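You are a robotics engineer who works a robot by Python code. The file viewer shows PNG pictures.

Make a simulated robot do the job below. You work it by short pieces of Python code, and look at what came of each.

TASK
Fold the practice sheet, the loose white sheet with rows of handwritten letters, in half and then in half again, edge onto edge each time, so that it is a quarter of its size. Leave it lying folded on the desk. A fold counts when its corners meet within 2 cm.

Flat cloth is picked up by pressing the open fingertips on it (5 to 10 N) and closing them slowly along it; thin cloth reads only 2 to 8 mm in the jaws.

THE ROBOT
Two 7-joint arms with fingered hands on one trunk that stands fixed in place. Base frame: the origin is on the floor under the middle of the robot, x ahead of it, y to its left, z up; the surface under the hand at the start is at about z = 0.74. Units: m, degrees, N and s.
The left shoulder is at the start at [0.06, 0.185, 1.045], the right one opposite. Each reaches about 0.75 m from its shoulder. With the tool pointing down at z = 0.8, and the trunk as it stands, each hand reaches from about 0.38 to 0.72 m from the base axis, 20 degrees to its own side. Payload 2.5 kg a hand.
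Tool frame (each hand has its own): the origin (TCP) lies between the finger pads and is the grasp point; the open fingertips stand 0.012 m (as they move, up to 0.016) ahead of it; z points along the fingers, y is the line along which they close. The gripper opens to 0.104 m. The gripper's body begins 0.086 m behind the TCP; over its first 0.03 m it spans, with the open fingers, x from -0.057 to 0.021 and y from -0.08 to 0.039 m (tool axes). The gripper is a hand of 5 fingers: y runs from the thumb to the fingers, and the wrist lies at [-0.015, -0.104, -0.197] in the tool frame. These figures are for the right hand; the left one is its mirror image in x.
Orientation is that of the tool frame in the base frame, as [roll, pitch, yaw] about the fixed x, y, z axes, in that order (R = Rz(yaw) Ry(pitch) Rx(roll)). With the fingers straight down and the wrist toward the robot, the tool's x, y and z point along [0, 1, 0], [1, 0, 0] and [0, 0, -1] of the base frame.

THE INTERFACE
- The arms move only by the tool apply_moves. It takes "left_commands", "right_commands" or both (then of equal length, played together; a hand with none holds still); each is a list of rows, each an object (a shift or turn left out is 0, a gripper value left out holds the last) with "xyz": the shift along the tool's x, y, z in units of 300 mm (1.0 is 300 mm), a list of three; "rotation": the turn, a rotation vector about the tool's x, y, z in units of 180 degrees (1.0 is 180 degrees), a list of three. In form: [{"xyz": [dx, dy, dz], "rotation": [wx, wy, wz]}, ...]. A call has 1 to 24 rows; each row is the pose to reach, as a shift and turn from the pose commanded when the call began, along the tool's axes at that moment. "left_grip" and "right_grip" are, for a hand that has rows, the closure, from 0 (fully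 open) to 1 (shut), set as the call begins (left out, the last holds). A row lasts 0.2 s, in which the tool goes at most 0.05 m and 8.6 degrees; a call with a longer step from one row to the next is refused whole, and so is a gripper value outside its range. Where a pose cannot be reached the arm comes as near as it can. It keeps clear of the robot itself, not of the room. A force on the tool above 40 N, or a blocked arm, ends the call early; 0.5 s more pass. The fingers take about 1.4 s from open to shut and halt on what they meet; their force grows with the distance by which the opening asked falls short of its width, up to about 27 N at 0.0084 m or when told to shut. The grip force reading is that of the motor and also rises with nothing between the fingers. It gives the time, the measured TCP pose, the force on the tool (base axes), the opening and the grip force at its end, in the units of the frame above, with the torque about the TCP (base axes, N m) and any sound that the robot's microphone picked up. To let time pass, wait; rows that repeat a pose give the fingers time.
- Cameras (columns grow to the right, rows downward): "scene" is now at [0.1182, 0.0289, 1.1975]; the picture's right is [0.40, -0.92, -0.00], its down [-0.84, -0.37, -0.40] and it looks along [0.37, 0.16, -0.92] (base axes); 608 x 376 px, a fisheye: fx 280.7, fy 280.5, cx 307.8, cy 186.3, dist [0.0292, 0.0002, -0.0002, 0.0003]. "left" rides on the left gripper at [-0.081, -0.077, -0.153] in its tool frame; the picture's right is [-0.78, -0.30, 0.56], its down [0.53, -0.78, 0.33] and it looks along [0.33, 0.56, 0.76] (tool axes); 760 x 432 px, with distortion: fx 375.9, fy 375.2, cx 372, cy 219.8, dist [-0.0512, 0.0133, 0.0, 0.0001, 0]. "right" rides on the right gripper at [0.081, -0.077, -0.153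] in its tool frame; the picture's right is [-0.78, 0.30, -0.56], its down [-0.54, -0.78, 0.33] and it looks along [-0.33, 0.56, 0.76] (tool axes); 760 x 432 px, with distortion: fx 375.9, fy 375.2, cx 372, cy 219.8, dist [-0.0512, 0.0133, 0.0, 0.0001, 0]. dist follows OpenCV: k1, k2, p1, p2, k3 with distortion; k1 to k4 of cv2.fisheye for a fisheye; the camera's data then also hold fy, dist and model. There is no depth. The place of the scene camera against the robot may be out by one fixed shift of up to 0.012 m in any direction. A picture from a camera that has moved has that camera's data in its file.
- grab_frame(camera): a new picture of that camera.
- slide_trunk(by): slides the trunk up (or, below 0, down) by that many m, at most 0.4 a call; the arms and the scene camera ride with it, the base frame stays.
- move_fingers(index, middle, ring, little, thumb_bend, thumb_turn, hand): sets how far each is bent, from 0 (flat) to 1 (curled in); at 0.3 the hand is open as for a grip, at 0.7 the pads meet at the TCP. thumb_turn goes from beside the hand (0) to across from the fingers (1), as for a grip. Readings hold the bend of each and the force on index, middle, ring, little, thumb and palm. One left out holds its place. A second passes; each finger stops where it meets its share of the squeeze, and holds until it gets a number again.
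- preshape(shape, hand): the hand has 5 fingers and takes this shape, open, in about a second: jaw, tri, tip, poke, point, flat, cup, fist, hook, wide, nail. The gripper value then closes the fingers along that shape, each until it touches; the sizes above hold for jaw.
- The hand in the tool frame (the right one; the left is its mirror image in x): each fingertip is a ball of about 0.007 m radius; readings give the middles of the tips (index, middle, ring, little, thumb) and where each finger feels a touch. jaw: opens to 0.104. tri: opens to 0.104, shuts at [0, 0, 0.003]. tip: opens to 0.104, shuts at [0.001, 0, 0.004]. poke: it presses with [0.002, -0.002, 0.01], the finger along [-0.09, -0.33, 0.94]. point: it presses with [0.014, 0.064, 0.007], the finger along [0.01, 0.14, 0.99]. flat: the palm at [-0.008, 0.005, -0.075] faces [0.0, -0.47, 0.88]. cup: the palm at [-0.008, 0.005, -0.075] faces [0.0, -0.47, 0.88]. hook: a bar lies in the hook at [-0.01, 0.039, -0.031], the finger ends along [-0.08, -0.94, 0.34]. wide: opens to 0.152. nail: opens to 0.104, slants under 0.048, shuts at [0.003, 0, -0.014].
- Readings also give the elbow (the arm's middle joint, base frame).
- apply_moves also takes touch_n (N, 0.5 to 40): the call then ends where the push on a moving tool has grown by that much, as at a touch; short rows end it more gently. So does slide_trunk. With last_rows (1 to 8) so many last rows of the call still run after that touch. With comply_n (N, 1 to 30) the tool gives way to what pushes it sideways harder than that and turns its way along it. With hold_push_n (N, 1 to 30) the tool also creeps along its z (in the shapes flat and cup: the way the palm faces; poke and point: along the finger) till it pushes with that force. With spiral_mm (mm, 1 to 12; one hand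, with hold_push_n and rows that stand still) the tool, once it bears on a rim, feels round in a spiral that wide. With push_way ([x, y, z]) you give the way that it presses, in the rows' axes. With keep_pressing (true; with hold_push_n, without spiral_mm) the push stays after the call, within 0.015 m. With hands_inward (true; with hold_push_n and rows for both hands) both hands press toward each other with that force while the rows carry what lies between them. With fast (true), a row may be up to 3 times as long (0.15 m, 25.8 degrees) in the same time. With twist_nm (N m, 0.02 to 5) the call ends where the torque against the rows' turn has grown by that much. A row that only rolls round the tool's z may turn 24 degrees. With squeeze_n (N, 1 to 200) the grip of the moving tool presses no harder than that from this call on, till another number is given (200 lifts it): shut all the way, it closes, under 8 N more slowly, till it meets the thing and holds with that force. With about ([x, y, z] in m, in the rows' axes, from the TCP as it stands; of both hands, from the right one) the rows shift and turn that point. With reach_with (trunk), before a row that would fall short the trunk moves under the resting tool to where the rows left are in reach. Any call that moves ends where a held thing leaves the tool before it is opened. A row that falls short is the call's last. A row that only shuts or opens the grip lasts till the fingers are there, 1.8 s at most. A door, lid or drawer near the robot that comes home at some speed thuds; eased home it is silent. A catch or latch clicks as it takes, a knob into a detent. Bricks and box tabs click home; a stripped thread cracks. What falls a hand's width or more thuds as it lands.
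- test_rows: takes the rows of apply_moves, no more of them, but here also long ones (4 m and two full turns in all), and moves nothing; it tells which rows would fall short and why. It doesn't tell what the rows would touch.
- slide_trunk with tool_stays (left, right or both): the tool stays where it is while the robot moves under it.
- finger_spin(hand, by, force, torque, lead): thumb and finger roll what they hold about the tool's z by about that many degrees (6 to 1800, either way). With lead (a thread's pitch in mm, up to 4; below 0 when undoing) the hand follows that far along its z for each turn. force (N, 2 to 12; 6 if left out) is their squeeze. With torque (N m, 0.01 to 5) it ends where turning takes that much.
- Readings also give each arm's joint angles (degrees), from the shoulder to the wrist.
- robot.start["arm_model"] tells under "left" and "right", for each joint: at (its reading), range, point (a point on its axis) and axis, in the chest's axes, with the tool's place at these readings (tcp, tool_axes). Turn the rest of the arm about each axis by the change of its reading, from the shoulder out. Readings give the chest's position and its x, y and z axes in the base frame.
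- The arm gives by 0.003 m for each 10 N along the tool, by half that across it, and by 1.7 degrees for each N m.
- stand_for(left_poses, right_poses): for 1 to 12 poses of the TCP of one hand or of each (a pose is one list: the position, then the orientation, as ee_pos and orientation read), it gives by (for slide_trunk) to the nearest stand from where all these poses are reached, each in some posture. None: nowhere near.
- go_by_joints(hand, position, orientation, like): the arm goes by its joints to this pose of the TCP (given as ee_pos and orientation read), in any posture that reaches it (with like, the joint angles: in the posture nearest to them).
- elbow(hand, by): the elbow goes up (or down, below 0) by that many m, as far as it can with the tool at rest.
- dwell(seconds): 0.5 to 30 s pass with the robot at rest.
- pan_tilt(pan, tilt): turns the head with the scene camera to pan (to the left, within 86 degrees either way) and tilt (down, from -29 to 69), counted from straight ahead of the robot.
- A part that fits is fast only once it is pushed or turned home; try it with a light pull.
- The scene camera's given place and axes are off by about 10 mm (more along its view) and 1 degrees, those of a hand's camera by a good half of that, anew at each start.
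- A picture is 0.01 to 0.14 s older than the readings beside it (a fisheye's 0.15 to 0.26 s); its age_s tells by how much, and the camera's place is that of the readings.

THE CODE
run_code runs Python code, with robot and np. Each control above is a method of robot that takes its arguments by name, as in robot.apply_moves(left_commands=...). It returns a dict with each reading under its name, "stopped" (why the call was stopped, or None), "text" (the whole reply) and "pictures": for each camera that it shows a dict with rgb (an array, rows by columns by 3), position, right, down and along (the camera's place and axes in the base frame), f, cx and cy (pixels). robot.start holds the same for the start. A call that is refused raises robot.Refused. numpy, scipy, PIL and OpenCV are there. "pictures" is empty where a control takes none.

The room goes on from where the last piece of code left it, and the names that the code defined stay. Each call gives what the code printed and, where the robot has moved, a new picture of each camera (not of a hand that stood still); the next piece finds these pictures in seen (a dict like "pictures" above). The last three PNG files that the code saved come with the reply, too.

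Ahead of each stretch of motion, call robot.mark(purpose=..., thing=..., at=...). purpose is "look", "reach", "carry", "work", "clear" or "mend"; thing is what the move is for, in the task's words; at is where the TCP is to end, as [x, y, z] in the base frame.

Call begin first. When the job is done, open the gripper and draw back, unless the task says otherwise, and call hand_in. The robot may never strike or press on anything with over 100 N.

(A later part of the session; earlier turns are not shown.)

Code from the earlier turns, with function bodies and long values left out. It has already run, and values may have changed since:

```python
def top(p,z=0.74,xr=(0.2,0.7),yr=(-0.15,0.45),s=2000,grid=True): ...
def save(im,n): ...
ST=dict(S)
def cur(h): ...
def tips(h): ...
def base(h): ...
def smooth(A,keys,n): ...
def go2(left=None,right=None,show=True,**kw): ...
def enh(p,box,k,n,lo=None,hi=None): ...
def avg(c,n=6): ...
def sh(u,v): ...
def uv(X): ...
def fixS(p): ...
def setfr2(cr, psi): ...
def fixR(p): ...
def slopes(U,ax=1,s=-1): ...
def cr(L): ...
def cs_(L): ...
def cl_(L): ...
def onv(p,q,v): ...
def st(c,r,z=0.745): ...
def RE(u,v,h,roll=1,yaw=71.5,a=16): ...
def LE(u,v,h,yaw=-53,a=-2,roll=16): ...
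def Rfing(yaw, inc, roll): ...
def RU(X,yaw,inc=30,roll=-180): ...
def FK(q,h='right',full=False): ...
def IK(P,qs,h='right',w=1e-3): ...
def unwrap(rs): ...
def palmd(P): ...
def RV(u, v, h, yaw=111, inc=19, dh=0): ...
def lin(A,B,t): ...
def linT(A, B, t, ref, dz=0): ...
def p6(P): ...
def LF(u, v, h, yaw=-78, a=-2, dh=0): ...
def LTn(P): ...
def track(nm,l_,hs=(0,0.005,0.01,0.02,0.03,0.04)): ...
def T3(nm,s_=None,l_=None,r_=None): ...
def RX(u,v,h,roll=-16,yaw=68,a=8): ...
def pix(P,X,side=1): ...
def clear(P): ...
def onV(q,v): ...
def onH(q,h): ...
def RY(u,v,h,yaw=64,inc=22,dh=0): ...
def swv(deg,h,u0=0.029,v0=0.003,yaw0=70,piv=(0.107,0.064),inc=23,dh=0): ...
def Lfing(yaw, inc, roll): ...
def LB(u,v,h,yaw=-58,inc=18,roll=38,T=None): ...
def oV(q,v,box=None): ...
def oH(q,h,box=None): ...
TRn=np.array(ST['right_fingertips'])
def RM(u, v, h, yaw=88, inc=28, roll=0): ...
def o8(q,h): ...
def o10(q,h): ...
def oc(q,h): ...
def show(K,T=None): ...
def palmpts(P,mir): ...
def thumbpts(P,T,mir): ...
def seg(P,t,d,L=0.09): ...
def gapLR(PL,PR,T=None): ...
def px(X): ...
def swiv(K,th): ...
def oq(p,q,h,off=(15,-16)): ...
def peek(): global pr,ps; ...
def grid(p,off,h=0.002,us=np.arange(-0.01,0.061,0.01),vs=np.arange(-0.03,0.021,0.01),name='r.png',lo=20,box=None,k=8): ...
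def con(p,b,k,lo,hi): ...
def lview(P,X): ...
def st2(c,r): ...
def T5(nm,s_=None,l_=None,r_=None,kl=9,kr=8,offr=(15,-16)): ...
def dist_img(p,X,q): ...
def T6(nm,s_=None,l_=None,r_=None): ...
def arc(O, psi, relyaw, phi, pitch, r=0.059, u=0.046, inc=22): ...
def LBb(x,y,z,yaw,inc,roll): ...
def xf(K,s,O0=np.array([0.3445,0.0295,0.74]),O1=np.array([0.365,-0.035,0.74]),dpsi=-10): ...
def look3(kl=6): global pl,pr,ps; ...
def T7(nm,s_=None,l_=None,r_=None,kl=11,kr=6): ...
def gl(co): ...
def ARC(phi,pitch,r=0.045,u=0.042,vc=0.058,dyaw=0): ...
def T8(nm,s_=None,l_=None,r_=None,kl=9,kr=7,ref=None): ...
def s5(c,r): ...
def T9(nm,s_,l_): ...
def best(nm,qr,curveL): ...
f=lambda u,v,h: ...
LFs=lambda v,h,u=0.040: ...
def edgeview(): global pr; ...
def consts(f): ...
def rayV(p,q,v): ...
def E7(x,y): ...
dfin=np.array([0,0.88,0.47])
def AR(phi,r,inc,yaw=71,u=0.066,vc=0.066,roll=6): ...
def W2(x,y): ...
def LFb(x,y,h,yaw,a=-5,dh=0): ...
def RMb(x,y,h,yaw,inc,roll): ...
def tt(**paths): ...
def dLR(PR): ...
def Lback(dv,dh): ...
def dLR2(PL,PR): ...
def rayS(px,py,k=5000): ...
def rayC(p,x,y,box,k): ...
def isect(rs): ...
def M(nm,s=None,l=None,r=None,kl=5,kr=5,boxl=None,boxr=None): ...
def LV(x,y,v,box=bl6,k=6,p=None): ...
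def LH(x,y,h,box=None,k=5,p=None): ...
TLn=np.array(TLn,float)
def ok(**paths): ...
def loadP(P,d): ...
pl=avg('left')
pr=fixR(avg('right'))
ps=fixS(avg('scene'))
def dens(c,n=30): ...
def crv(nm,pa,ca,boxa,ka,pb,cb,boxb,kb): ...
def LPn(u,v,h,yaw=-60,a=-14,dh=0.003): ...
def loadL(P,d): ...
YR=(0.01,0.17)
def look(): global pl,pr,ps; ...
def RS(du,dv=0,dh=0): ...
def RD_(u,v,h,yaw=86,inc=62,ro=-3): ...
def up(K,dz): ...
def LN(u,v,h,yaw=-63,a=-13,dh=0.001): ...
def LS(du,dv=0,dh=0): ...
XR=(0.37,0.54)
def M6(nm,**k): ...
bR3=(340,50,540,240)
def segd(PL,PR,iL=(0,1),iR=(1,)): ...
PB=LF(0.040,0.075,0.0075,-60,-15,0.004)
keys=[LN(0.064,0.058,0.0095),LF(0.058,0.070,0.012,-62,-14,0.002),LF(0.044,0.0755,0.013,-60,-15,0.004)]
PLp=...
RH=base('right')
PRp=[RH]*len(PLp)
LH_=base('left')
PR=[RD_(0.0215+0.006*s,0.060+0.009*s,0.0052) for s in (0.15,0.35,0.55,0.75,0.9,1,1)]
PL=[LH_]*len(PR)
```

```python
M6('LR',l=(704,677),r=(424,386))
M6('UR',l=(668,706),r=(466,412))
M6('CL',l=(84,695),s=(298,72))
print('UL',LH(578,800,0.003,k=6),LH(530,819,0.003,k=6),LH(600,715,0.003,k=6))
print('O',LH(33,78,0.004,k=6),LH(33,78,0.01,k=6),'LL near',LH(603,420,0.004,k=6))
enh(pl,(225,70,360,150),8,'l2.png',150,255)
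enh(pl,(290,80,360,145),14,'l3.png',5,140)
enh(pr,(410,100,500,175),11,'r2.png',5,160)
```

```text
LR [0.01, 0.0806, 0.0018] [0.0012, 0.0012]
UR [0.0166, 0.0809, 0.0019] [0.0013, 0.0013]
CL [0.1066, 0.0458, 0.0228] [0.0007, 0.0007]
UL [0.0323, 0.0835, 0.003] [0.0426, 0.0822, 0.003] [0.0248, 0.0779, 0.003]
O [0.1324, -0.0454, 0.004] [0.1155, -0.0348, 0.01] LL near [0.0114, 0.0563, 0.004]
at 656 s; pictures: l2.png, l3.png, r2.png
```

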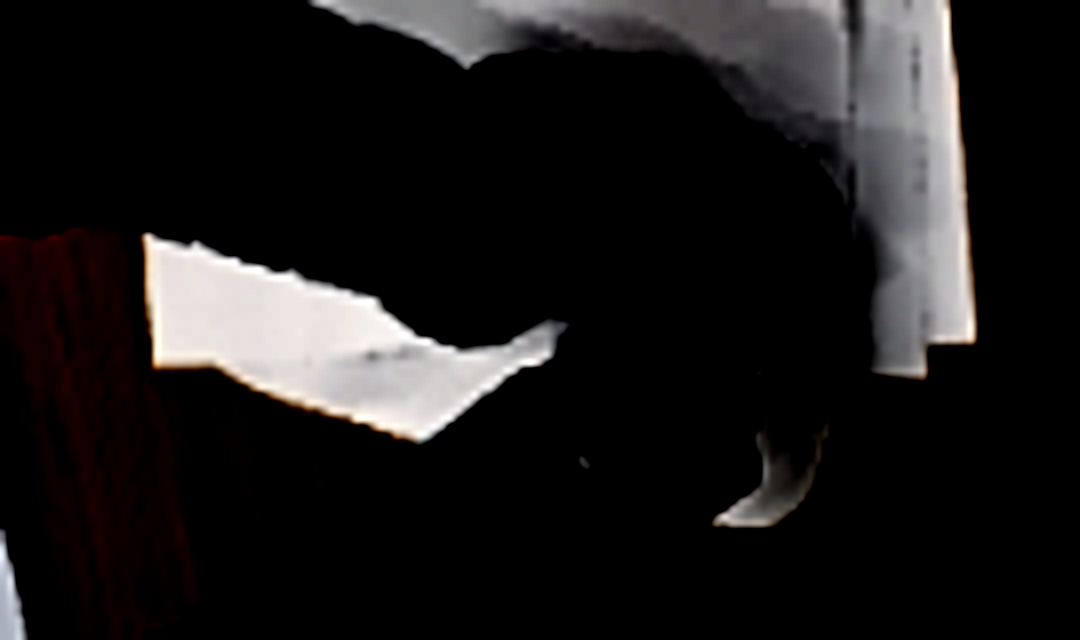

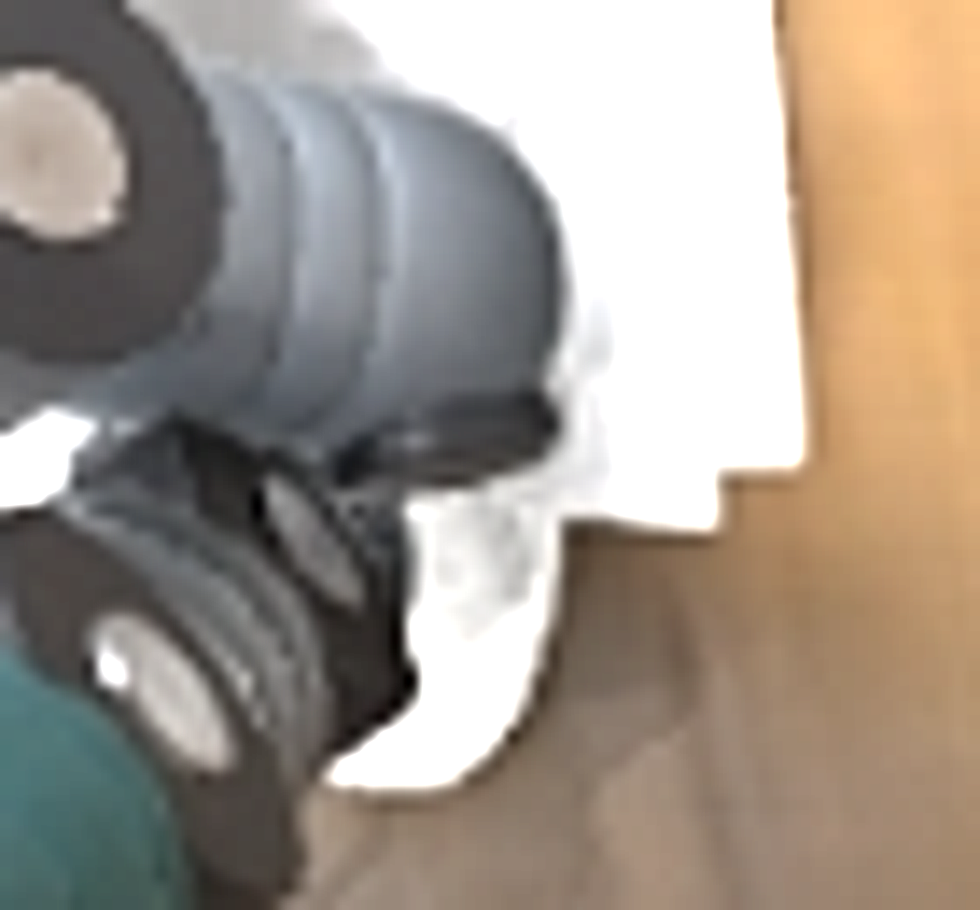

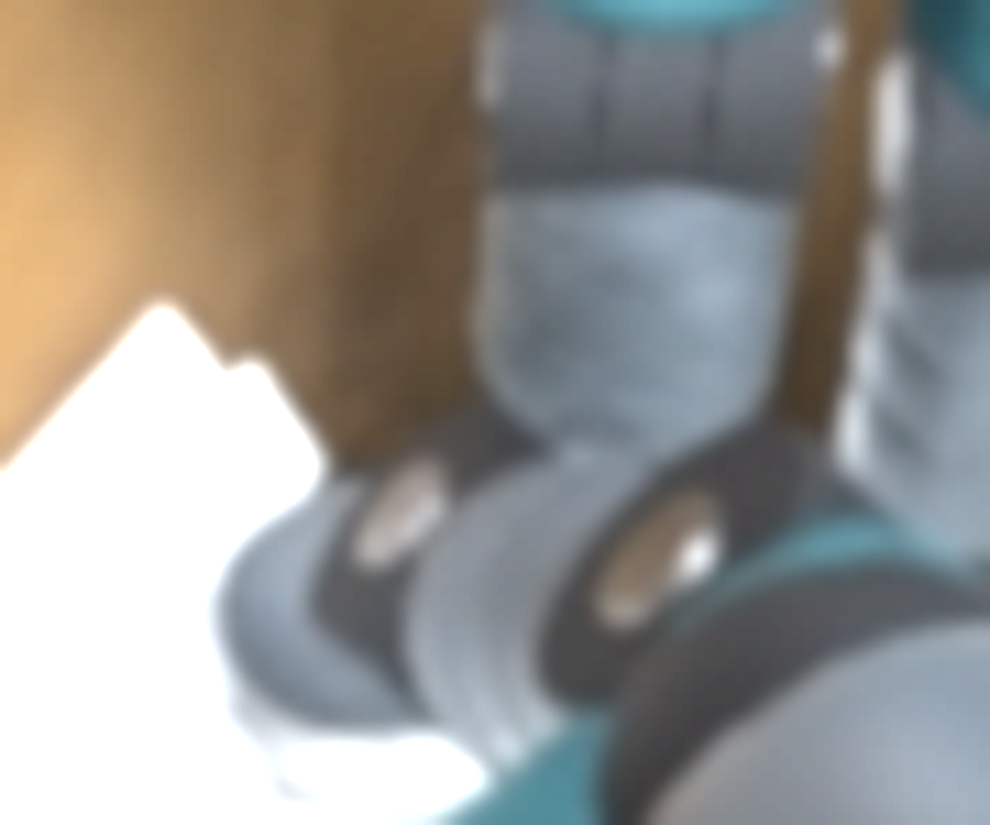

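```python
LRw=sh(0.010,0.0806); CLw=sh(0.1066,0.0458); ULw=sh(0.0323,0.0835); URw=sh(0.0166,0.0809)
th=np.radians(-14.6); e1=np.array([np.cos(th),np.sin(th)]); e2=np.array([-np.sin(th),np.cos(th)])
O2=LRw-0.002*e1-0.066*e2; print(O2)
setfr2(O2.tolist(),-14.6)
for nm,w in (('LR',LRw),('UR',URw),('UL',ULw),('CL',CLw)): print(nm,W2(*w).round(4))
print(np.round(uv(tips('right')),4)); print(np.round(uv(tips('left')),4))
print('O',LH(33,78,0.004,k=6),LH(33,78,0.01,k=6),LH(33,78,0.016,k=6))
print('edge',LH(132,695,0.004,k=6),LH(132,695,0.012,k=6),LH(290,752,0.004,k=6),LH(290,752,0.008,k=6))
print(pl['position'], uv(pl['position']))
```

```text
[0.3931 0.0725]
LR [0.002 0.066]
UR [0.0082 0.0684]
UL [0.0222 0.0759]
CL [0.1047 0.0638]
[[ 0.0255 -0.0301  0.0837]
 [ 0.0202  0.0607  0.0082]
 [ 0.0536 -0.0245  0.0898]
 [ 0.0667 -0.0197  0.095 ]
 [-0.0721 -0.0678  0.1296]]
[[ 0.0333  0.0711  0.0081]
 [ 0.053   0.0871  0.0095]
 [ 0.06    0.1012  0.0278]
 [ 0.053   0.1194  0.0552]
 [-0.1487  0.0724  0.0303]]
O [0.1582, -0.0144, 0.004] [0.1388, -0.0098, 0.01] [0.1193, -0.0051, 0.016]
edge [0.1468, 0.0648, 0.004] [0.1218, 0.0647, 0.012] [0.0909, 0.072, 0.004] [0.0806, 0.0717, 0.008]
[0.2445 0.1774 0.8453] [[-0.1702  0.064   0.1053]]
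at 656 s; pictures: none, as the robot has not moved
```

```python
RHc=cur('right')
Pa=LF(0.036,0.076,0.014,-60,-15,0.004); Pb=LF(0.046,0.074,0.030,-63,-15,0.004); Pc=LF(0.058,0.062,0.036,-68,-15,0.004)
PLp=smooth(base('left'),[Pa,Pb,Pc],9)
for p in PLp: print(np.round(uv(p[0]+p[1]@TLn[0]),4),palmd(p),segd(p,RHc)[0])
for q in [(0.058,0.056,0.012),(0.07,0.056,0.010),(0.09,0.056,0.010),(0.11,0.056,0.008),(0.11,0.035,0.008)]:
    p=LF(*q,-70,-15,0.004); print(q,palmd(p),segd(p,RHc)[0],tt(left=[p])); show(p,TLn)
RH=base('right')
ok(left=PLp,right=[RH]*len(PLp))
```

```text
[[0.0333 0.0745 0.0083]] [0.032 0.018] (np.float64(0.0157), 6, 0)
[[0.0359 0.076  0.0138]] [0.037 0.022] (np.float64(0.02), 4, 0)
[[0.0392 0.0765 0.0201]] [0.043 0.025] (np.float64(0.0251), 4, 4)
[[0.0431 0.0755 0.0262]] [0.049 0.028] (np.float64(0.0295), 4, 10)
[[0.0469 0.0734 0.031 ]] [0.055 0.03 ] (np.float64(0.0325), 4, 16)
[[0.0505 0.0704 0.0338]] [0.06  0.031] (np.float64(0.0339), 6, 20)
[[0.0536 0.0672 0.0351]] [0.063 0.032] (np.float64(0.0344), 10, 24)
[[0.0561 0.0643 0.0357]] [0.066 0.031] (np.float64(0.0345), 12, 26)
[[0.058 0.062 0.036]] [0.067 0.031] (np.float64(0.0344), 14, 28)
(0.058, 0.056, 0.012) [0.049 0.014] (np.float64(0.0214), 28, 14) every row is in reach
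[[0.058, 0.056, 0.012], [0.0814, 0.0663, 0.016], [0.0907, 0.0784, 0.0344], [0.087, 0.0977, 0.0617], [-0.1204, 0.0831, 0.0386]]
(0.07, 0.056, 0.01) [0.054 0.012] (np.float64(0.0285), 38, 16) every row is in reach
[[0.07, 0.056, 0.01], [0.0934, 0.0663, 0.014], [0.1027, 0.0784, 0.0324], [0.099, 0.0977, 0.0597], [-0.1084, 0.0831, 0.0366]]
(0.09, 0.056, 0.01) [0.065 0.013] (np.float64(0.0416), 52, 20) every row is in reach
[[0.09, 0.056, 0.01], [0.1134, 0.0663, 0.014], [0.1227, 0.0784, 0.0324], [0.119, 0.0977, 0.0597], [-0.0884, 0.0831, 0.0366]]
(0.11, 0.056, 0.008) [0.075 0.018] (np.float64(0.0547), 60, 22) every row is in reach
[[0.11, 0.056, 0.008], [0.1334, 0.0663, 0.012], [0.1427, 0.0784, 0.0304], [0.139, 0.0977, 0.0577], [-0.0684, 0.0831, 0.0346]]
(0.11, 0.035, 0.008) [0.08  0.037] (np.float64(0.0444), 60, 36) every row is in reach
[[0.11, 0.035, 0.008], [0.1334, 0.0453, 0.012], [0.1427, 0.0574, 0.0304], [0.139, 0.0767, 0.0577], [-0.0684, 0.0621, 0.0346]]
at 656 s; pictures: scene
```

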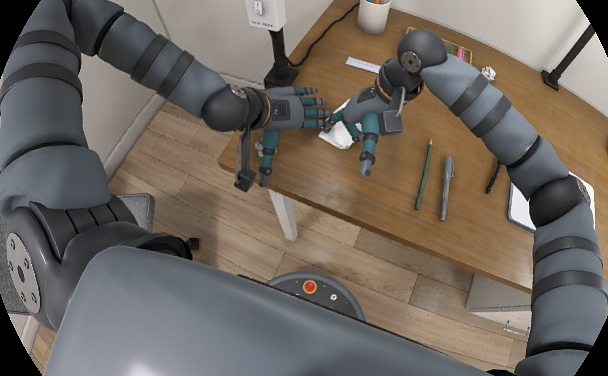

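```python
robot.mark(purpose='reach',thing='practice sheet: top layer, to smooth it',at=Pc[0].tolist())
r=go2(left=PLp,right=[RH]*len(PLp))
bl=(240,0,450,200)
def look(k=5): 
    global pl,pr,ps
    pr=fixR(avg('right',6)); pl=avg('left',6); ps=fixS(avg('scene',12))
    enh(pr,bR3,5,'r.png',40,255); save(top(ps,0.745,XR,YR,5000),'s.png'); enh(pl,bl,k,'l.png',40,255)
    print('R',np.round(uv(tips('right')[1]),4).tolist(),'L',np.round(uv(tips('left')[:2]),4).tolist())
look()
```

```text
stopped: stopped in row 5 (left hand): the held thing left the tool; the commanded pose is now the measured one t 657.6 chest [0.0039, 0.0015, 1.0535]
left [0.409, 0.2296, 0.7636] [-164.6, -33.3, 29.2] F [-0.1, -0.8, 0.3] w 0.167 g 0.1 ff [0.0, 0.1, 0.1, 0.1, 0.0, 0.1] q [-55.5, 131.8, 20.3, 132.1, 20.6, -43.9, 50.7]
right [0.416, 0.0287, 0.7741] [-156.8, 1.4, 178.6] F [0.3, -0.1, 1.2] w 0.0993 g 0.0 ff [0.1, 0.0, 0.0, 0.1, 0.0, 0.0] q [70.2, 12.1, -75.1, 85.5, -107.2, 84.7, 160.7]
stopped: None t 659.7 chest [0.0047, 0.001, 1.0534]
left [0.4372, 0.2174, 0.7822] [-164.8, -33.4, 21.7] F [-0.2, 0.1, 0.1] w 0.168 g 0.1 ff [0.0, 0.1, 0.0, 0.1, 0.0, 0.0] q [-51.2, 135.8, 19.4, 127.2, 24.6, -33.0, 44.9]
right [0.4161, 0.0287, 0.774] [-156.8, 1.4, 178.6] F [0.8, -0.3, -0.2] w 0.0993 g 0.1 ff [0.1, 0.0, 0.0, 0.0, 0.0, 0.1] q [70.2, 12.0, -75.1, 85.5, -107.2, 84.7, 160.7]
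R [[0.0207, 0.0625, 0.0077]] L [[0.0586, 0.0632, 0.0355], [0.0811, 0.0741, 0.0401]]
at 660 s; pictures: scene, left, r.png, s.png, l.png
```

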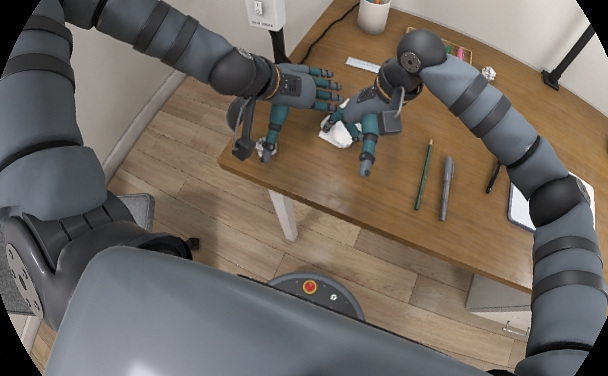

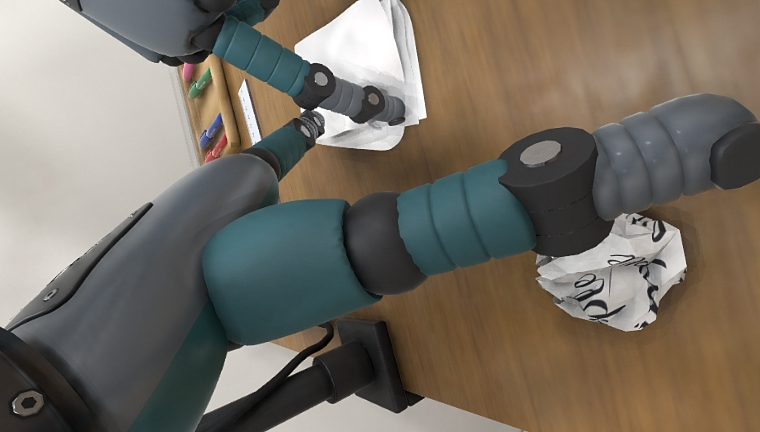

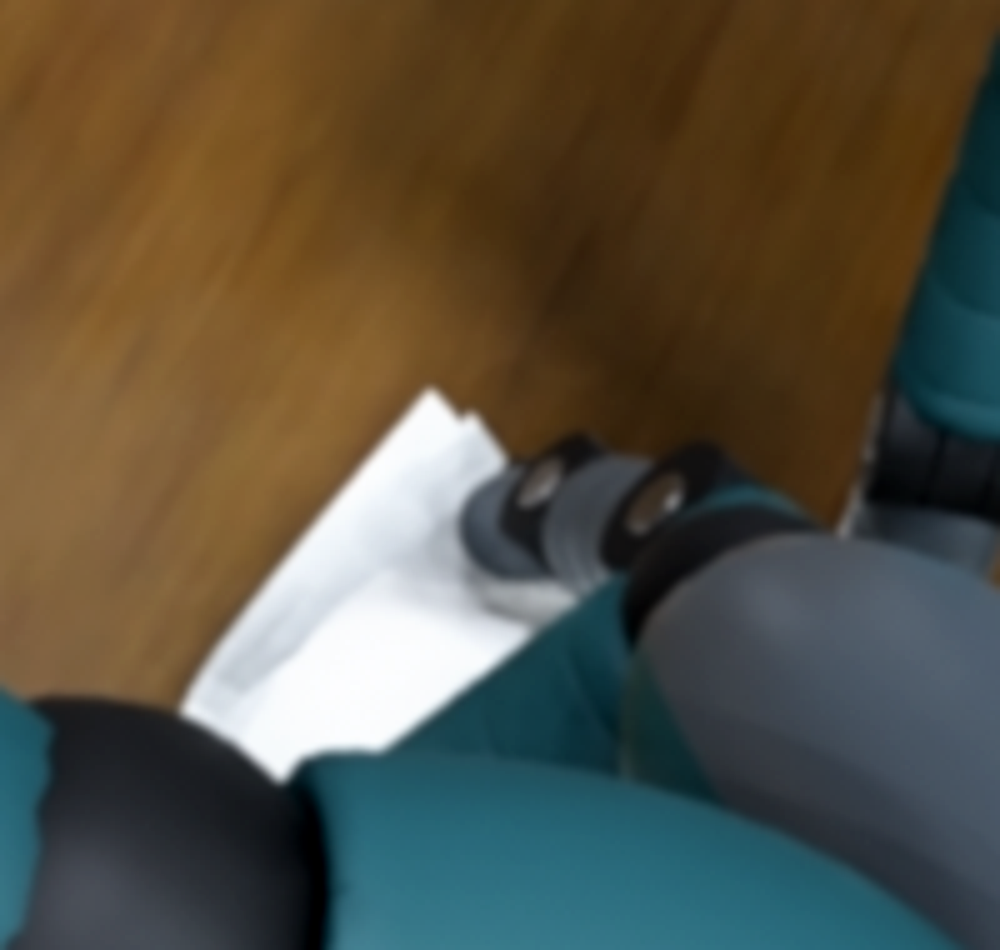

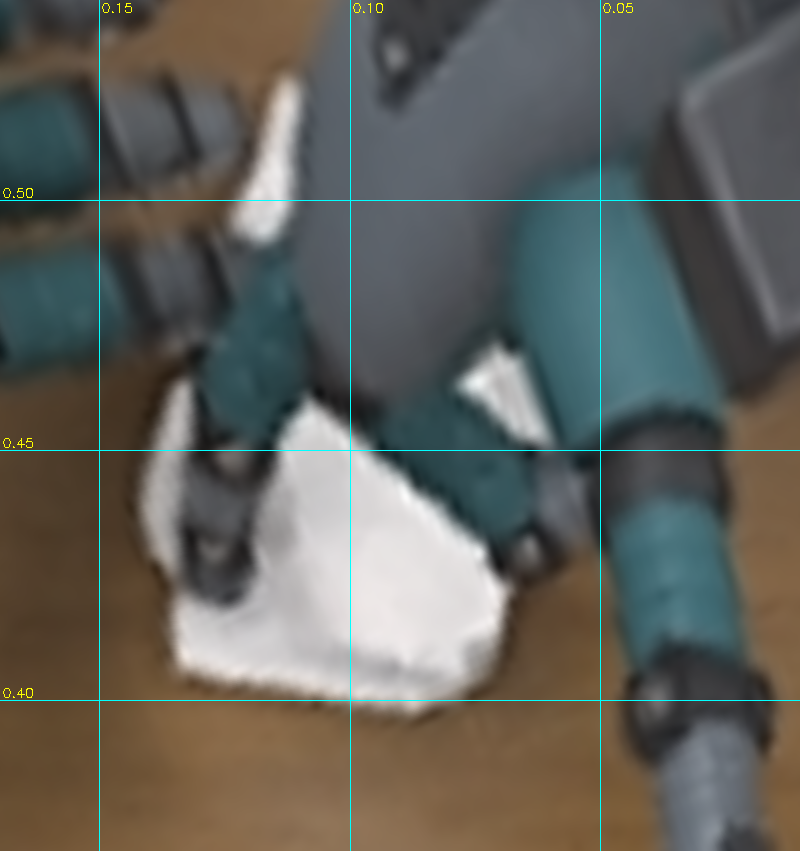

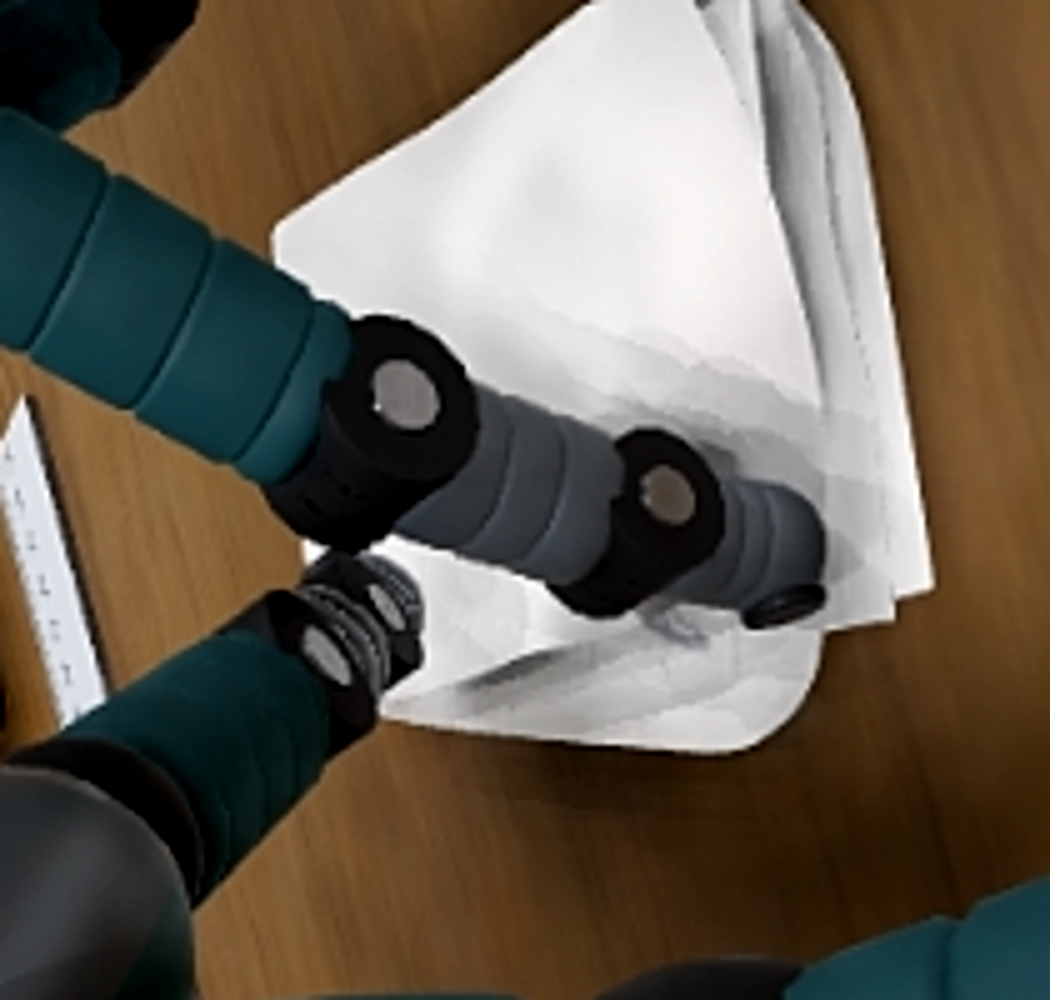

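```python
show(base('right'));show(cur('right')); print(np.round(np.array(ST['right_fingertips'])[1]-TRn[1],4))
enh(pl,(310,80,435,160),8,'l2.png',130,255)
print('LR',LH(935,590,0.002),'UR',LH(895,620,0.002),'UL',LH(790,722,0.003),LH(700,755,0.003),LH(500,735,0.005),LH(385,718,0.008))
for h in (0.004,0.008,0.012): print(h,'LL open',LH(640,625,h),LH(540,652,h),LH(460,682,h),LH(390,705,h))
print('LL near',LH(828,430,0.004),LH(830,500,0.003),LH(795,270,0.01))
```

```text
[[0.0017, 0.0477, 0.0136], [0.0223, 0.0606, 0.0052], [0.0437, 0.0593, 0.0134], [0.0658, 0.0543, 0.036], [-0.0727, -0.0678, 0.1283]]
[[0.0019, 0.0494, 0.0153], [0.0225, 0.0623, 0.0069], [0.0439, 0.061, 0.0151], [0.0661, 0.0558, 0.0377], [-0.0724, -0.0667, 0.1294]]
[ 0.0017  0.0002 -0.001 ]
LR [0.0007, 0.0666, 0.002] UR [0.007, 0.0688, 0.002] UL [0.0248, 0.0777, 0.003] [0.0425, 0.0801, 0.003] [0.0857, 0.074, 0.005] [0.1137, 0.069, 0.008]
0.004 LL open [0.0505, 0.0637, 0.004] [0.0743, 0.0642, 0.004] [0.0968, 0.0658, 0.004] [0.1194, 0.0669, 0.004]
0.008 LL open [0.0447, 0.0643, 0.008] [0.0677, 0.0647, 0.008] [0.0896, 0.0663, 0.008] [0.1115, 0.0673, 0.008]
0.012 LL open [0.0388, 0.0648, 0.012] [0.0612, 0.0653, 0.012] [0.0824, 0.0667, 0.012] [0.1036, 0.0678, 0.012]
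LL near [0.0123, 0.0487, 0.004] [0.0142, 0.0554, 0.003] [0.0078, 0.0343, 0.01]
at 660 s; pictures: l2.png
```

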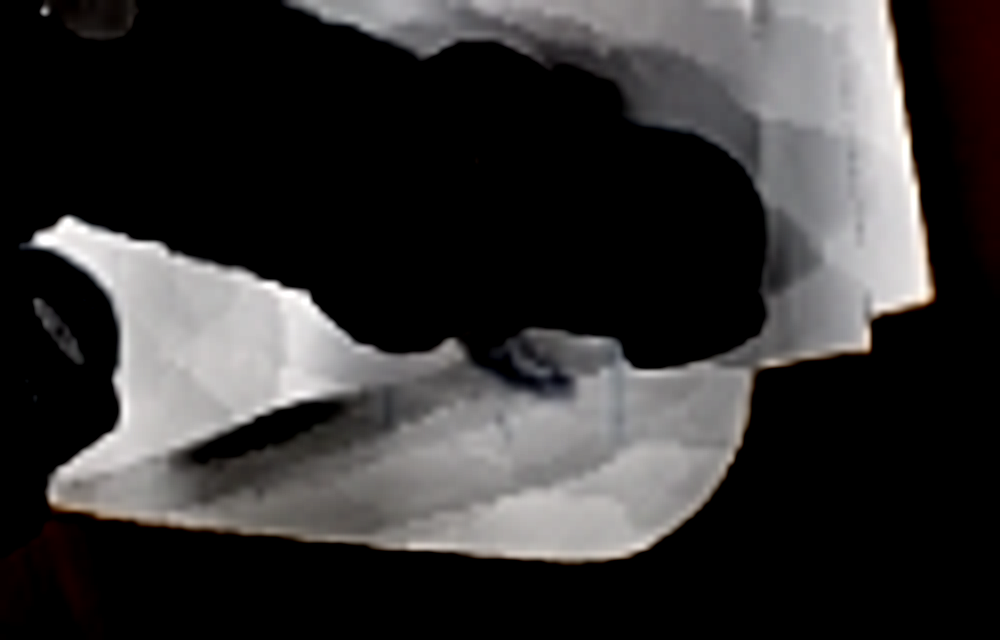

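```python
print('O new ray',LH(275,232,0.004),LH(275,232,0.010),LH(275,232,0.016),LH(275,232,0.022))
RHc=cur('right')
for yaw in (-66,-70,-75,-80):
    for a in (-15,-20,-25,-30):
        try:
            ps_=[LF(*q,yaw,a,0.004) for q in [(0.056,0.055,0.010),(0.08,0.056,0.010),(0.108,0.056,0.005),(0.108,0.03,0.005)]]
            print(yaw,a,min(palmd(p).min() for p in ps_),segd(ps_[0],RHc)[0],round(float((ps_[0][1]@dfin)[2]),2),tt(left=ps_)[:60])
        except Exception as e: print(yaw,a,'x',e)
```

```text
O new ray [0.1365, -0.0067, 0.004] [0.1239, -0.0028, 0.01] [0.1112, 0.0012, 0.016] [0.0986, 0.0052, 0.022]
-66 -15 0.021 (np.float64(0.0172), 28, 16) -0.57 every row is in reach
-66 -20 0.033 (np.float64(0.0165), 30, 18) -0.62 left hand would fall short: row 4 (row 4: joint 1, 2 at its 
-66 -25 0.045 (np.float64(0.0157), 30, 20) -0.66 left hand would fall short: row 4 (row 4: joint 1, 2 at its 
-66 -30 0.057 (np.float64(0.015), 32, 24) -0.7 left hand would fall short: row 3, 4 (row 3: joint 1, 2 at i
-70 -15 0.012 (np.float64(0.0186), 28, 14) -0.57 every row is in reach
-70 -20 0.024 (np.float64(0.0178), 28, 16) -0.62 every row is in reach
-70 -25 0.037 (np.float64(0.017), 30, 20) -0.66 left hand would fall short: row 4 (row 4: joint 1, 2 at its 
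-70 -30 0.049 (np.float64(0.0162), 30, 22) -0.7 left hand would fall short: row 3, 4 (row 3: joint 1, 2 at i
-75 -15 -0.0 (np.float64(0.0203), 26, 14) -0.57 every row is in reach
-75 -20 0.012 (np.float64(0.0194), 26, 16) -0.62 every row is in reach
-75 -25 0.025 (np.float64(0.0185), 28, 18) -0.66 every row is in reach
-75 -30 0.037 (np.float64(0.0177), 28, 20) -0.7 left hand would fall short: row 4 (row 4: joint 1, 2 at its 
-80 -15 -0.013 (np.float64(0.0219), 24, 12) -0.57 every row is in reach
-80 -20 -0.0 (np.float64(0.021), 26, 14) -0.62 every row is in reach
-80 -25 0.012 (np.float64(0.0201), 26, 16) -0.66 every row is in reach
-80 -30 0.025 (np.float64(0.0191), 28, 20) -0.7 left hand would fall short: row 4 (row 4: joint 1, 2 at its
at 660 s; pictures: scene
```

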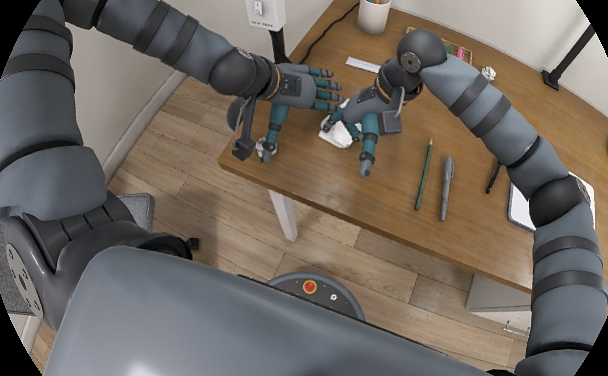

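```python
def LS(u,v,h,dh=0.005): return LF(u,v,h,-74,-20,dh)
keys=[LS(0.062,0.057,0.022),LS(0.064,0.056,0.0125)]
PLp=smooth(base('left'),keys,5)+[LS(0.067,0.056,0.0112),LS(0.073,0.056,0.011),LS(0.079,0.056,0.011),LS(0.085,0.056,0.011),LS(0.085,0.056,0.011)]
for p in PLp: print(np.round(uv(p[0]+p[1]@TLn[0]),4),palmd(p),segd(p,RHc)[0])
RH2=RD_(0.0215,0.0595,0.0046,yaw=86); show(RH2); show(base('right'))
RH2=up(base('right'),-0.0007)
PRp=[RH2]*len(PLp)
ok(left=PLp,right=PRp)
robot.mark(purpose='work',thing='practice sheet: smooth the top layer toward the first fold',at=PLp[-1][0].tolist())
r=go2(left=PLp,right=PRp)
look()
```

```text
[[0.0588 0.0609 0.035 ]] [0.068 0.03 ] (np.float64(0.0338), 16, 30)
[[0.0598 0.0593 0.0324]] [0.068 0.028] (np.float64(0.0325), 18, 30)
[[0.0609 0.0578 0.0271]] [0.066 0.024] (np.float64(0.0302), 22, 26)
[[0.0626 0.0567 0.0195]] [0.061 0.019] (np.float64(0.0275), 26, 22)
[[0.064  0.056  0.0125]] [0.057 0.015] (np.float64(0.0252), 32, 18)
[[0.067  0.056  0.0112]] [0.057 0.014] (np.float64(0.0266), 34, 18)
[[0.073 0.056 0.011]] [0.06  0.013] (np.float64(0.0304), 40, 20)
[[0.079 0.056 0.011]] [0.063 0.013] (np.float64(0.0343), 44, 22)
[[0.085 0.056 0.011]] [0.067 0.013] (np.float64(0.0383), 48, 22)
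[[0.085 0.056 0.011]] [0.067 0.013] (np.float64(0.0383), 48, 22)
[[0.0009, 0.0466, 0.013], [0.0215, 0.0595, 0.0046], [0.0429, 0.0582, 0.0128], [0.0651, 0.0532, 0.0354], [-0.0735, -0.0689, 0.1277]]
[[0.0017, 0.0477, 0.0136], [0.0223, 0.0606, 0.0052], [0.0437, 0.0593, 0.0134], [0.0658, 0.0543, 0.036], [-0.0727, -0.0678, 0.1283]]
stopped: None t 662.0 chest [0.0028, 0.0002, 1.0528]
left [0.4669, 0.2025, 0.7637] [-160.4, -36.3, 16.2] F [-0.1, -0.1, 0.2] w 0.1681 g 0.0 ff [0.0, 0.1, 0.1, 0.0, 0.0, 0.0] q [-59.9, 141.4, 25.8, 120.0, 25.3, -35.3, 41.9]
right [0.4153, 0.0283, 0.7719] [-156.8, 1.1, 178.5] F [-0.5, -0.9, 2.6] w 0.0993 g 0.0 ff [0.0, 0.0, 0.0, 0.0, 0.1, 0.0] q [70.3, 12.0, -75.0, 85.4, -107.0, 84.9, 160.6]
R [[0.0214, 0.0615, 0.0053]] L [[0.0865, 0.0545, 0.0102], [0.1095, 0.0638, 0.0158]]
at 662 s; pictures: scene, left, r.png, s.png, l.png
```

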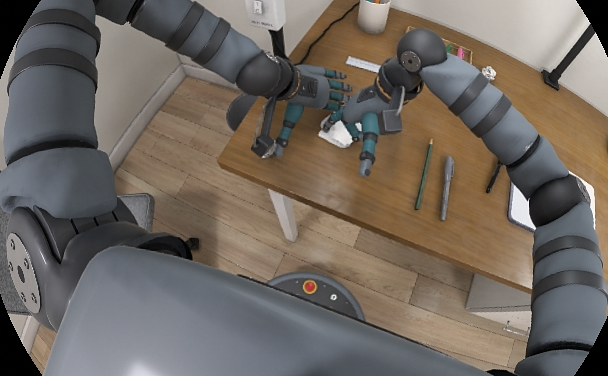

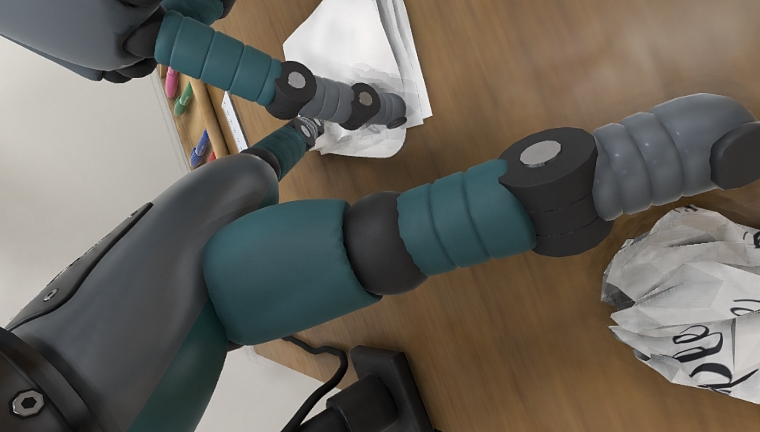

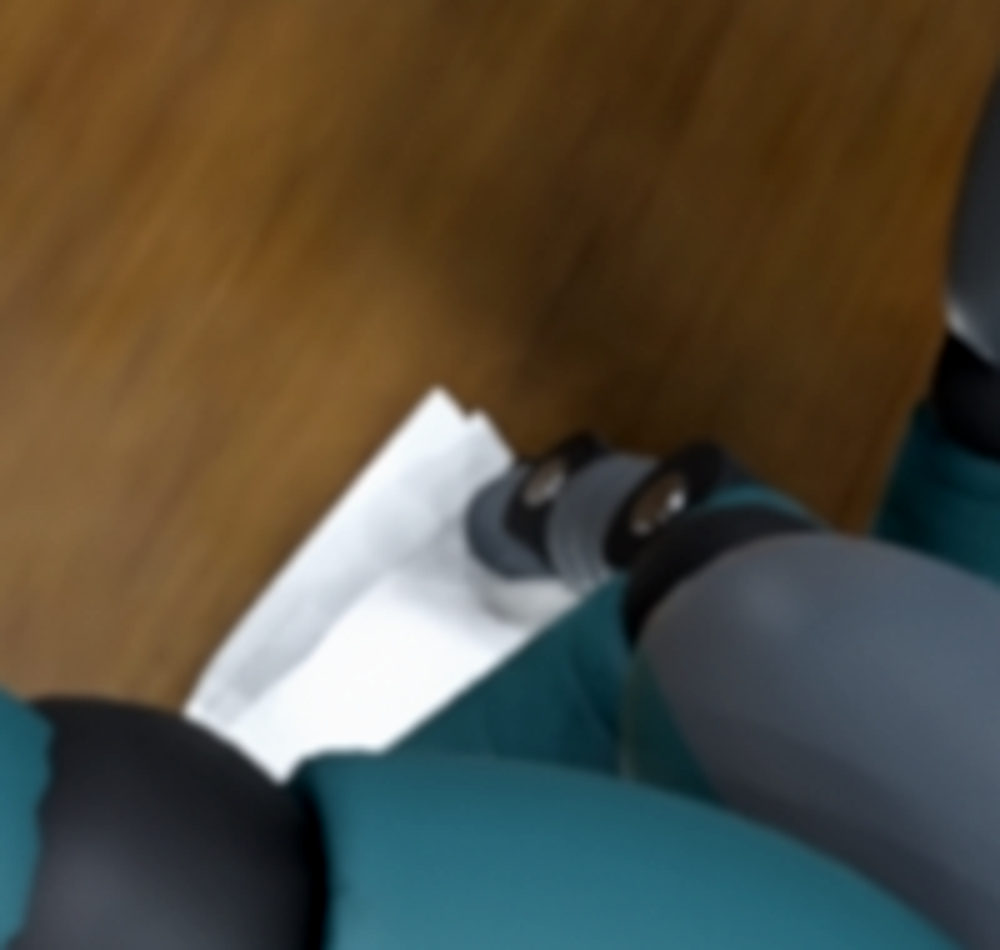

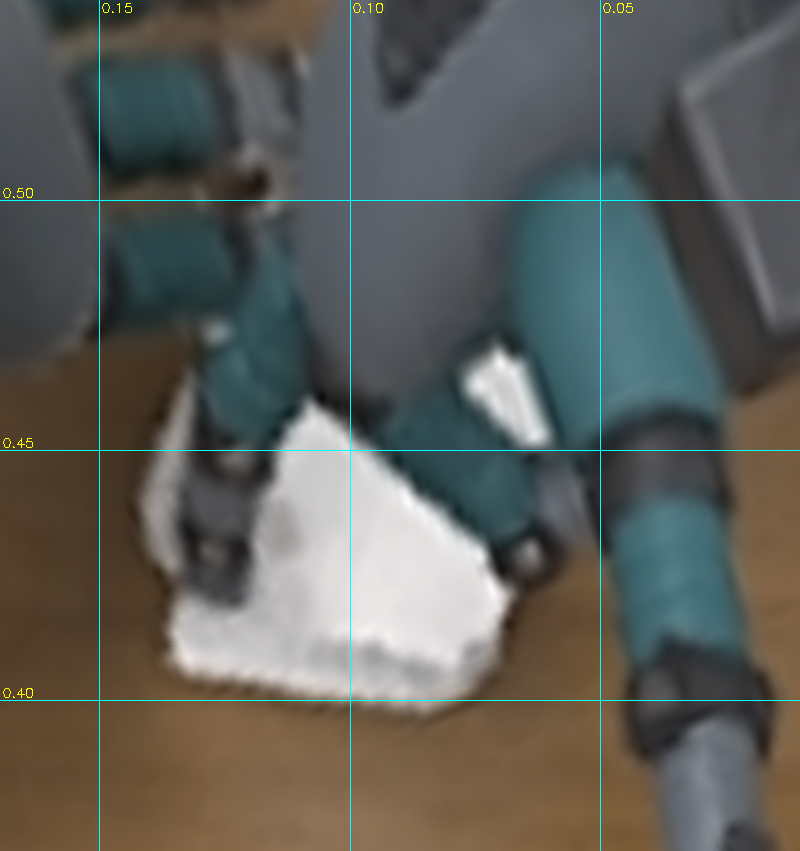

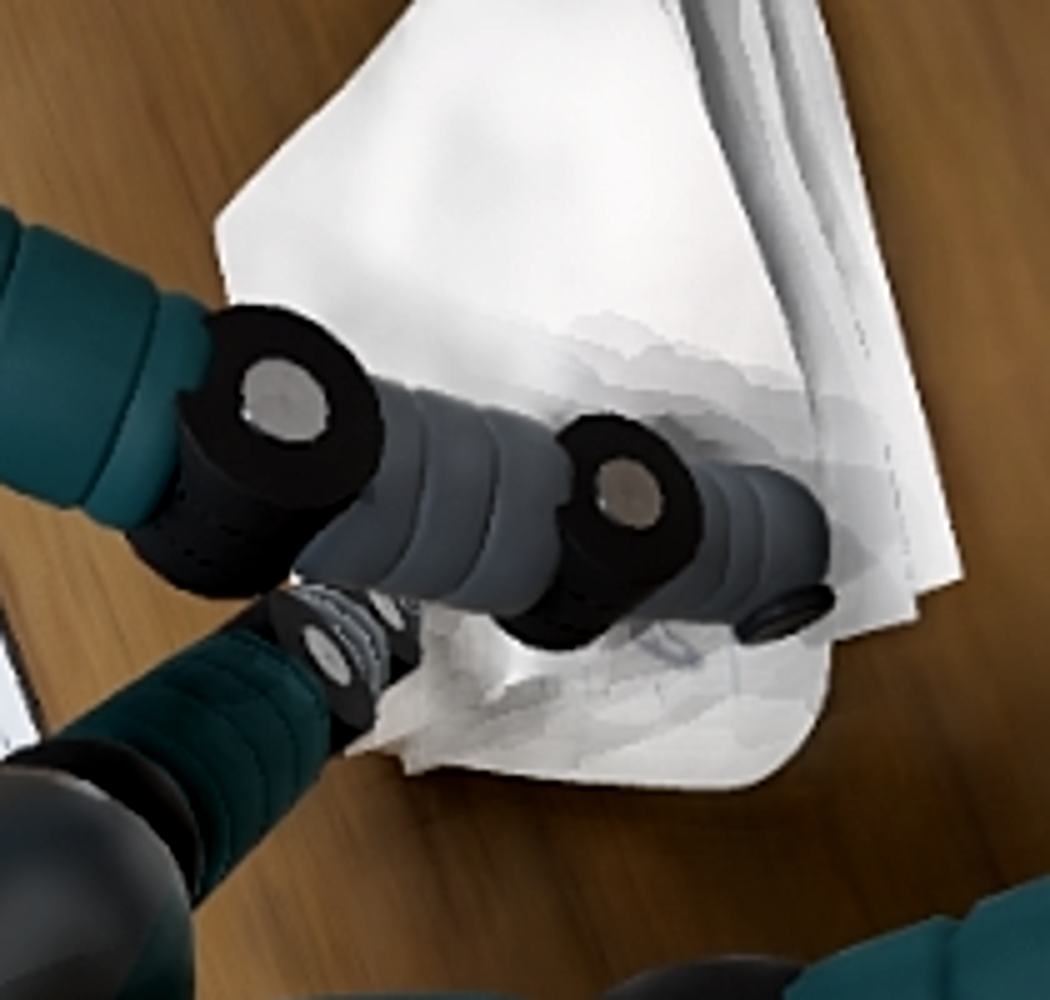

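```python
enh(pl,(295,105,400,165),10,'l2.png',110,255)
print('LR',LH(962,577,0.002),'UR',LH(917,617,0.002),'UL',LH(800,755,0.003))
for h in (0.002,0.006,0.010,0.014): print(h,'CL',LH(345,757,h),'CR',LH(407,775,h),'hump',LH(520,680,h),LH(490,697,h),'O',LH(216,222,h))
print('LL near',LH(815,430,0.004),LH(790,320,0.006))
```

```text
LR [-0.0002, 0.0685, 0.002] UR [0.0059, 0.0706, 0.002] UL [0.0238, 0.0799, 0.003]
0.002 CL [0.1213, 0.0682, 0.002] CR [0.1045, 0.0726, 0.002] hump [0.0718, 0.0656, 0.002] [0.0793, 0.0664, 0.002] O [0.1216, -0.0018, 0.002]
0.006 CL [0.1127, 0.0685, 0.006] CR [0.0966, 0.0728, 0.006] hump [0.065, 0.0661, 0.006] [0.0722, 0.0668, 0.006] O [0.1131, 0.0011, 0.006]
0.01 CL [0.1042, 0.0689, 0.01] CR [0.0886, 0.073, 0.01] hump [0.0583, 0.0665, 0.01] [0.0652, 0.0672, 0.01] O [0.1045, 0.004, 0.01]
0.014 CL [0.0956, 0.0692, 0.014] CR [0.0807, 0.0732, 0.014] hump [0.0515, 0.067, 0.014] [0.0582, 0.0677, 0.014] O [0.0959, 0.0069, 0.014]
LL near [0.0118, 0.0535, 0.004] [0.0099, 0.045, 0.006]
at 662 s; pictures: l2.png
```

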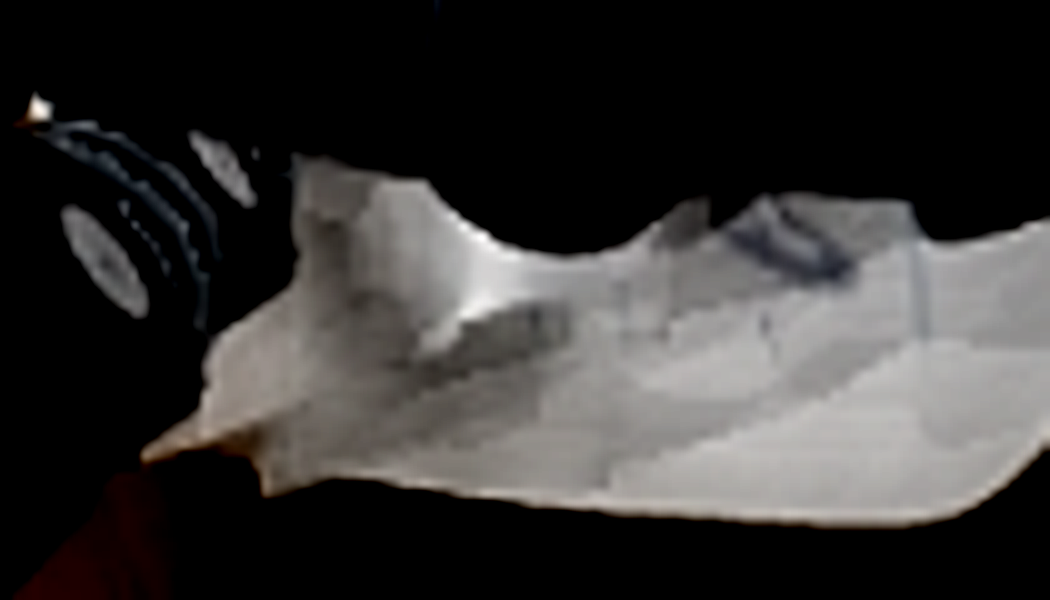

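```python
RHc=cur('right')
def LS(u,v,h,dh=0.009): return LF(u,v,h,-74,-20,dh)
PC=LS(0.0605,0.0555,0.0078)
keys=[LS(0.082,0.057,0.022,0.006),LS(0.068,0.058,0.027,0.008),LS(0.060,0.057,0.020)]
PLp=smooth(base('left'),keys,7)+[LS(0.060,0.056,0.013),PC,loadL(PC,0.002),loadL(PC,0.004),loadL(PC,0.004)]
for p in PLp: print(np.round(uv(p[0]+p[1]@TLn[0]),4),palmd(p),segd(p,RHc)[0])
show(PC,TLn)
PRp=[RH2]*len(PLp)
ok(left=PLp,right=PRp)
```

```text
[[0.0839 0.0564 0.0161]] [0.069 0.014] (np.float64(0.041), 44, 26)
[[0.082 0.057 0.022]] [0.07  0.016] (np.float64(0.0418), 40, 30)
[[0.0782 0.0576 0.0267]] [0.07  0.016] (np.float64(0.0411), 36, 32)
[[0.0731 0.058  0.0284]] [0.066 0.016] (np.float64(0.0383), 32, 32)
[[0.0677 0.058  0.0269]] [0.06  0.014] (np.float64(0.0339), 28, 30)
[[0.0633 0.0575 0.0233]] [0.053 0.012] (np.float64(0.029), 28, 26)
[[0.06  0.057 0.02 ]] [0.048 0.011] (np.float64(0.025), 26, 22)
[[0.06  0.056 0.013]] [0.043 0.008] (np.float64(0.0211), 30, 18)
[[0.0605 0.0555 0.0078]] [0.039 0.006] (np.float64(0.0188), 34, 16)
[[0.0606 0.057  0.0065]] [0.037 0.005] (np.float64(0.0192), 34, 14)
[[0.0606 0.0585 0.0051]] [0.035 0.003] (np.float64(0.0196), 34, 12)
[[0.0606 0.0585 0.0051]] [0.035 0.003] (np.float64(0.0196), 34, 12)
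[[0.0605, 0.0555, 0.0078], [0.0831, 0.0644, 0.0168], [0.0896, 0.0729, 0.0381], [0.0821, 0.0874, 0.0675], [-0.1198, 0.0824, 0.0131]]
at 662 s; pictures: scene
```

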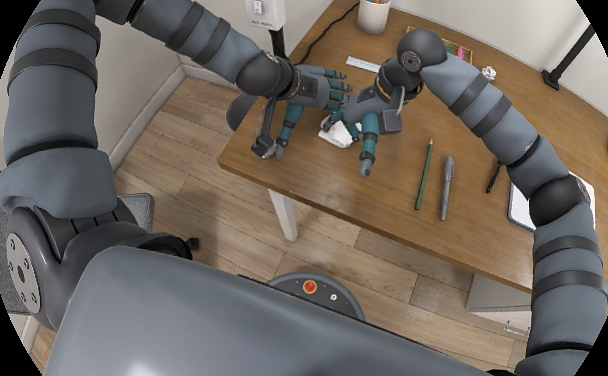

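```python
def LS(u,v,h,dh=0.004): return LF(u,v,h,-74,-21,dh)
PC=LS(0.061,0.0555,0.0078)
keys=[LS(0.082,0.057,0.022),LS(0.069,0.058,0.027),LS(0.061,0.057,0.020)]
PLp=smooth(base('left'),keys,7)+[LS(0.061,0.056,0.013),PC,loadL(PC,0.002),loadL(PC,0.004),loadL(PC,0.004)]
print(min(palmd(p).min() for p in PLp),min(segd(p,RHc)[0][0] for p in PLp))
PRp=[RH2]*len(PLp)
ok(left=PLp,right=PRp)
assert min(palmd(p).min() for p in PLp)>=0.011
robot.mark(purpose='work',thing='practice sheet: hold the top layer behind the slack',at=PC[0].tolist())
r=go2(left=PLp,right=PRp)
look(); enh(pl,(270,80,400,165),8,'l2.png',110,255)
```

```text
0.013 0.0233
stopped: stopped in row 5 (left hand): the held thing left the tool; the commanded pose is now the measured one t 663.3 chest [0.0038, 0.001, 1.0523]
left [0.4611, 0.2054, 0.7764] [-158.9, -34.3, 15.7] F [-0.8, 1.0, 0.6] w 0.1681 g 0.0 ff [0.1, 0.0, 0.0, 0.0, 0.1, 0.0] q [-56.7, 140.7, 26.0, 120.6, 34.4, -34.1, 34.5]
right [0.4155, 0.0288, 0.7716] [-157.2, 1.1, 178.6] F [0.3, -0.8, 2.3] w 0.0993 g 0.1 ff [0.1, 0.1, 0.0, 0.0, 0.0, 0.1] q [70.1, 12.1, -75.0, 85.3, -107.0, 84.6, 160.5]
stopped: None t 665.5 chest [0.0033, 0.0017, 1.0526]
left [0.4434, 0.2125, 0.7603] [-158.7, -34.4, 15.4] F [-0.5, 0.5, 3.9] w 0.1694 g 0.0 ff [0.0, 0.0, 0.0, 0.0, 0.0, 0.0] q [-61.4, 135.2, 28.5, 123.6, 29.2, -38.7, 33.4]
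right [0.4153, 0.0288, 0.7717] [-157.1, 1.3, 178.7] F [-0.4, -1.2, 1.9] w 0.0993 g 0.1 ff [0.0, 0.1, 0.0, 0.1, 0.0, 0.0] q [70.1, 12.0, -75.0, 85.2, -107.1, 84.6, 160.4]
R [[0.0213, 0.0625, 0.0071]] L [[0.0621, 0.0571, 0.0067], [0.0841, 0.0678, 0.0092]]
at 666 s; pictures: scene, left, s.png, l.png, l2.png
```

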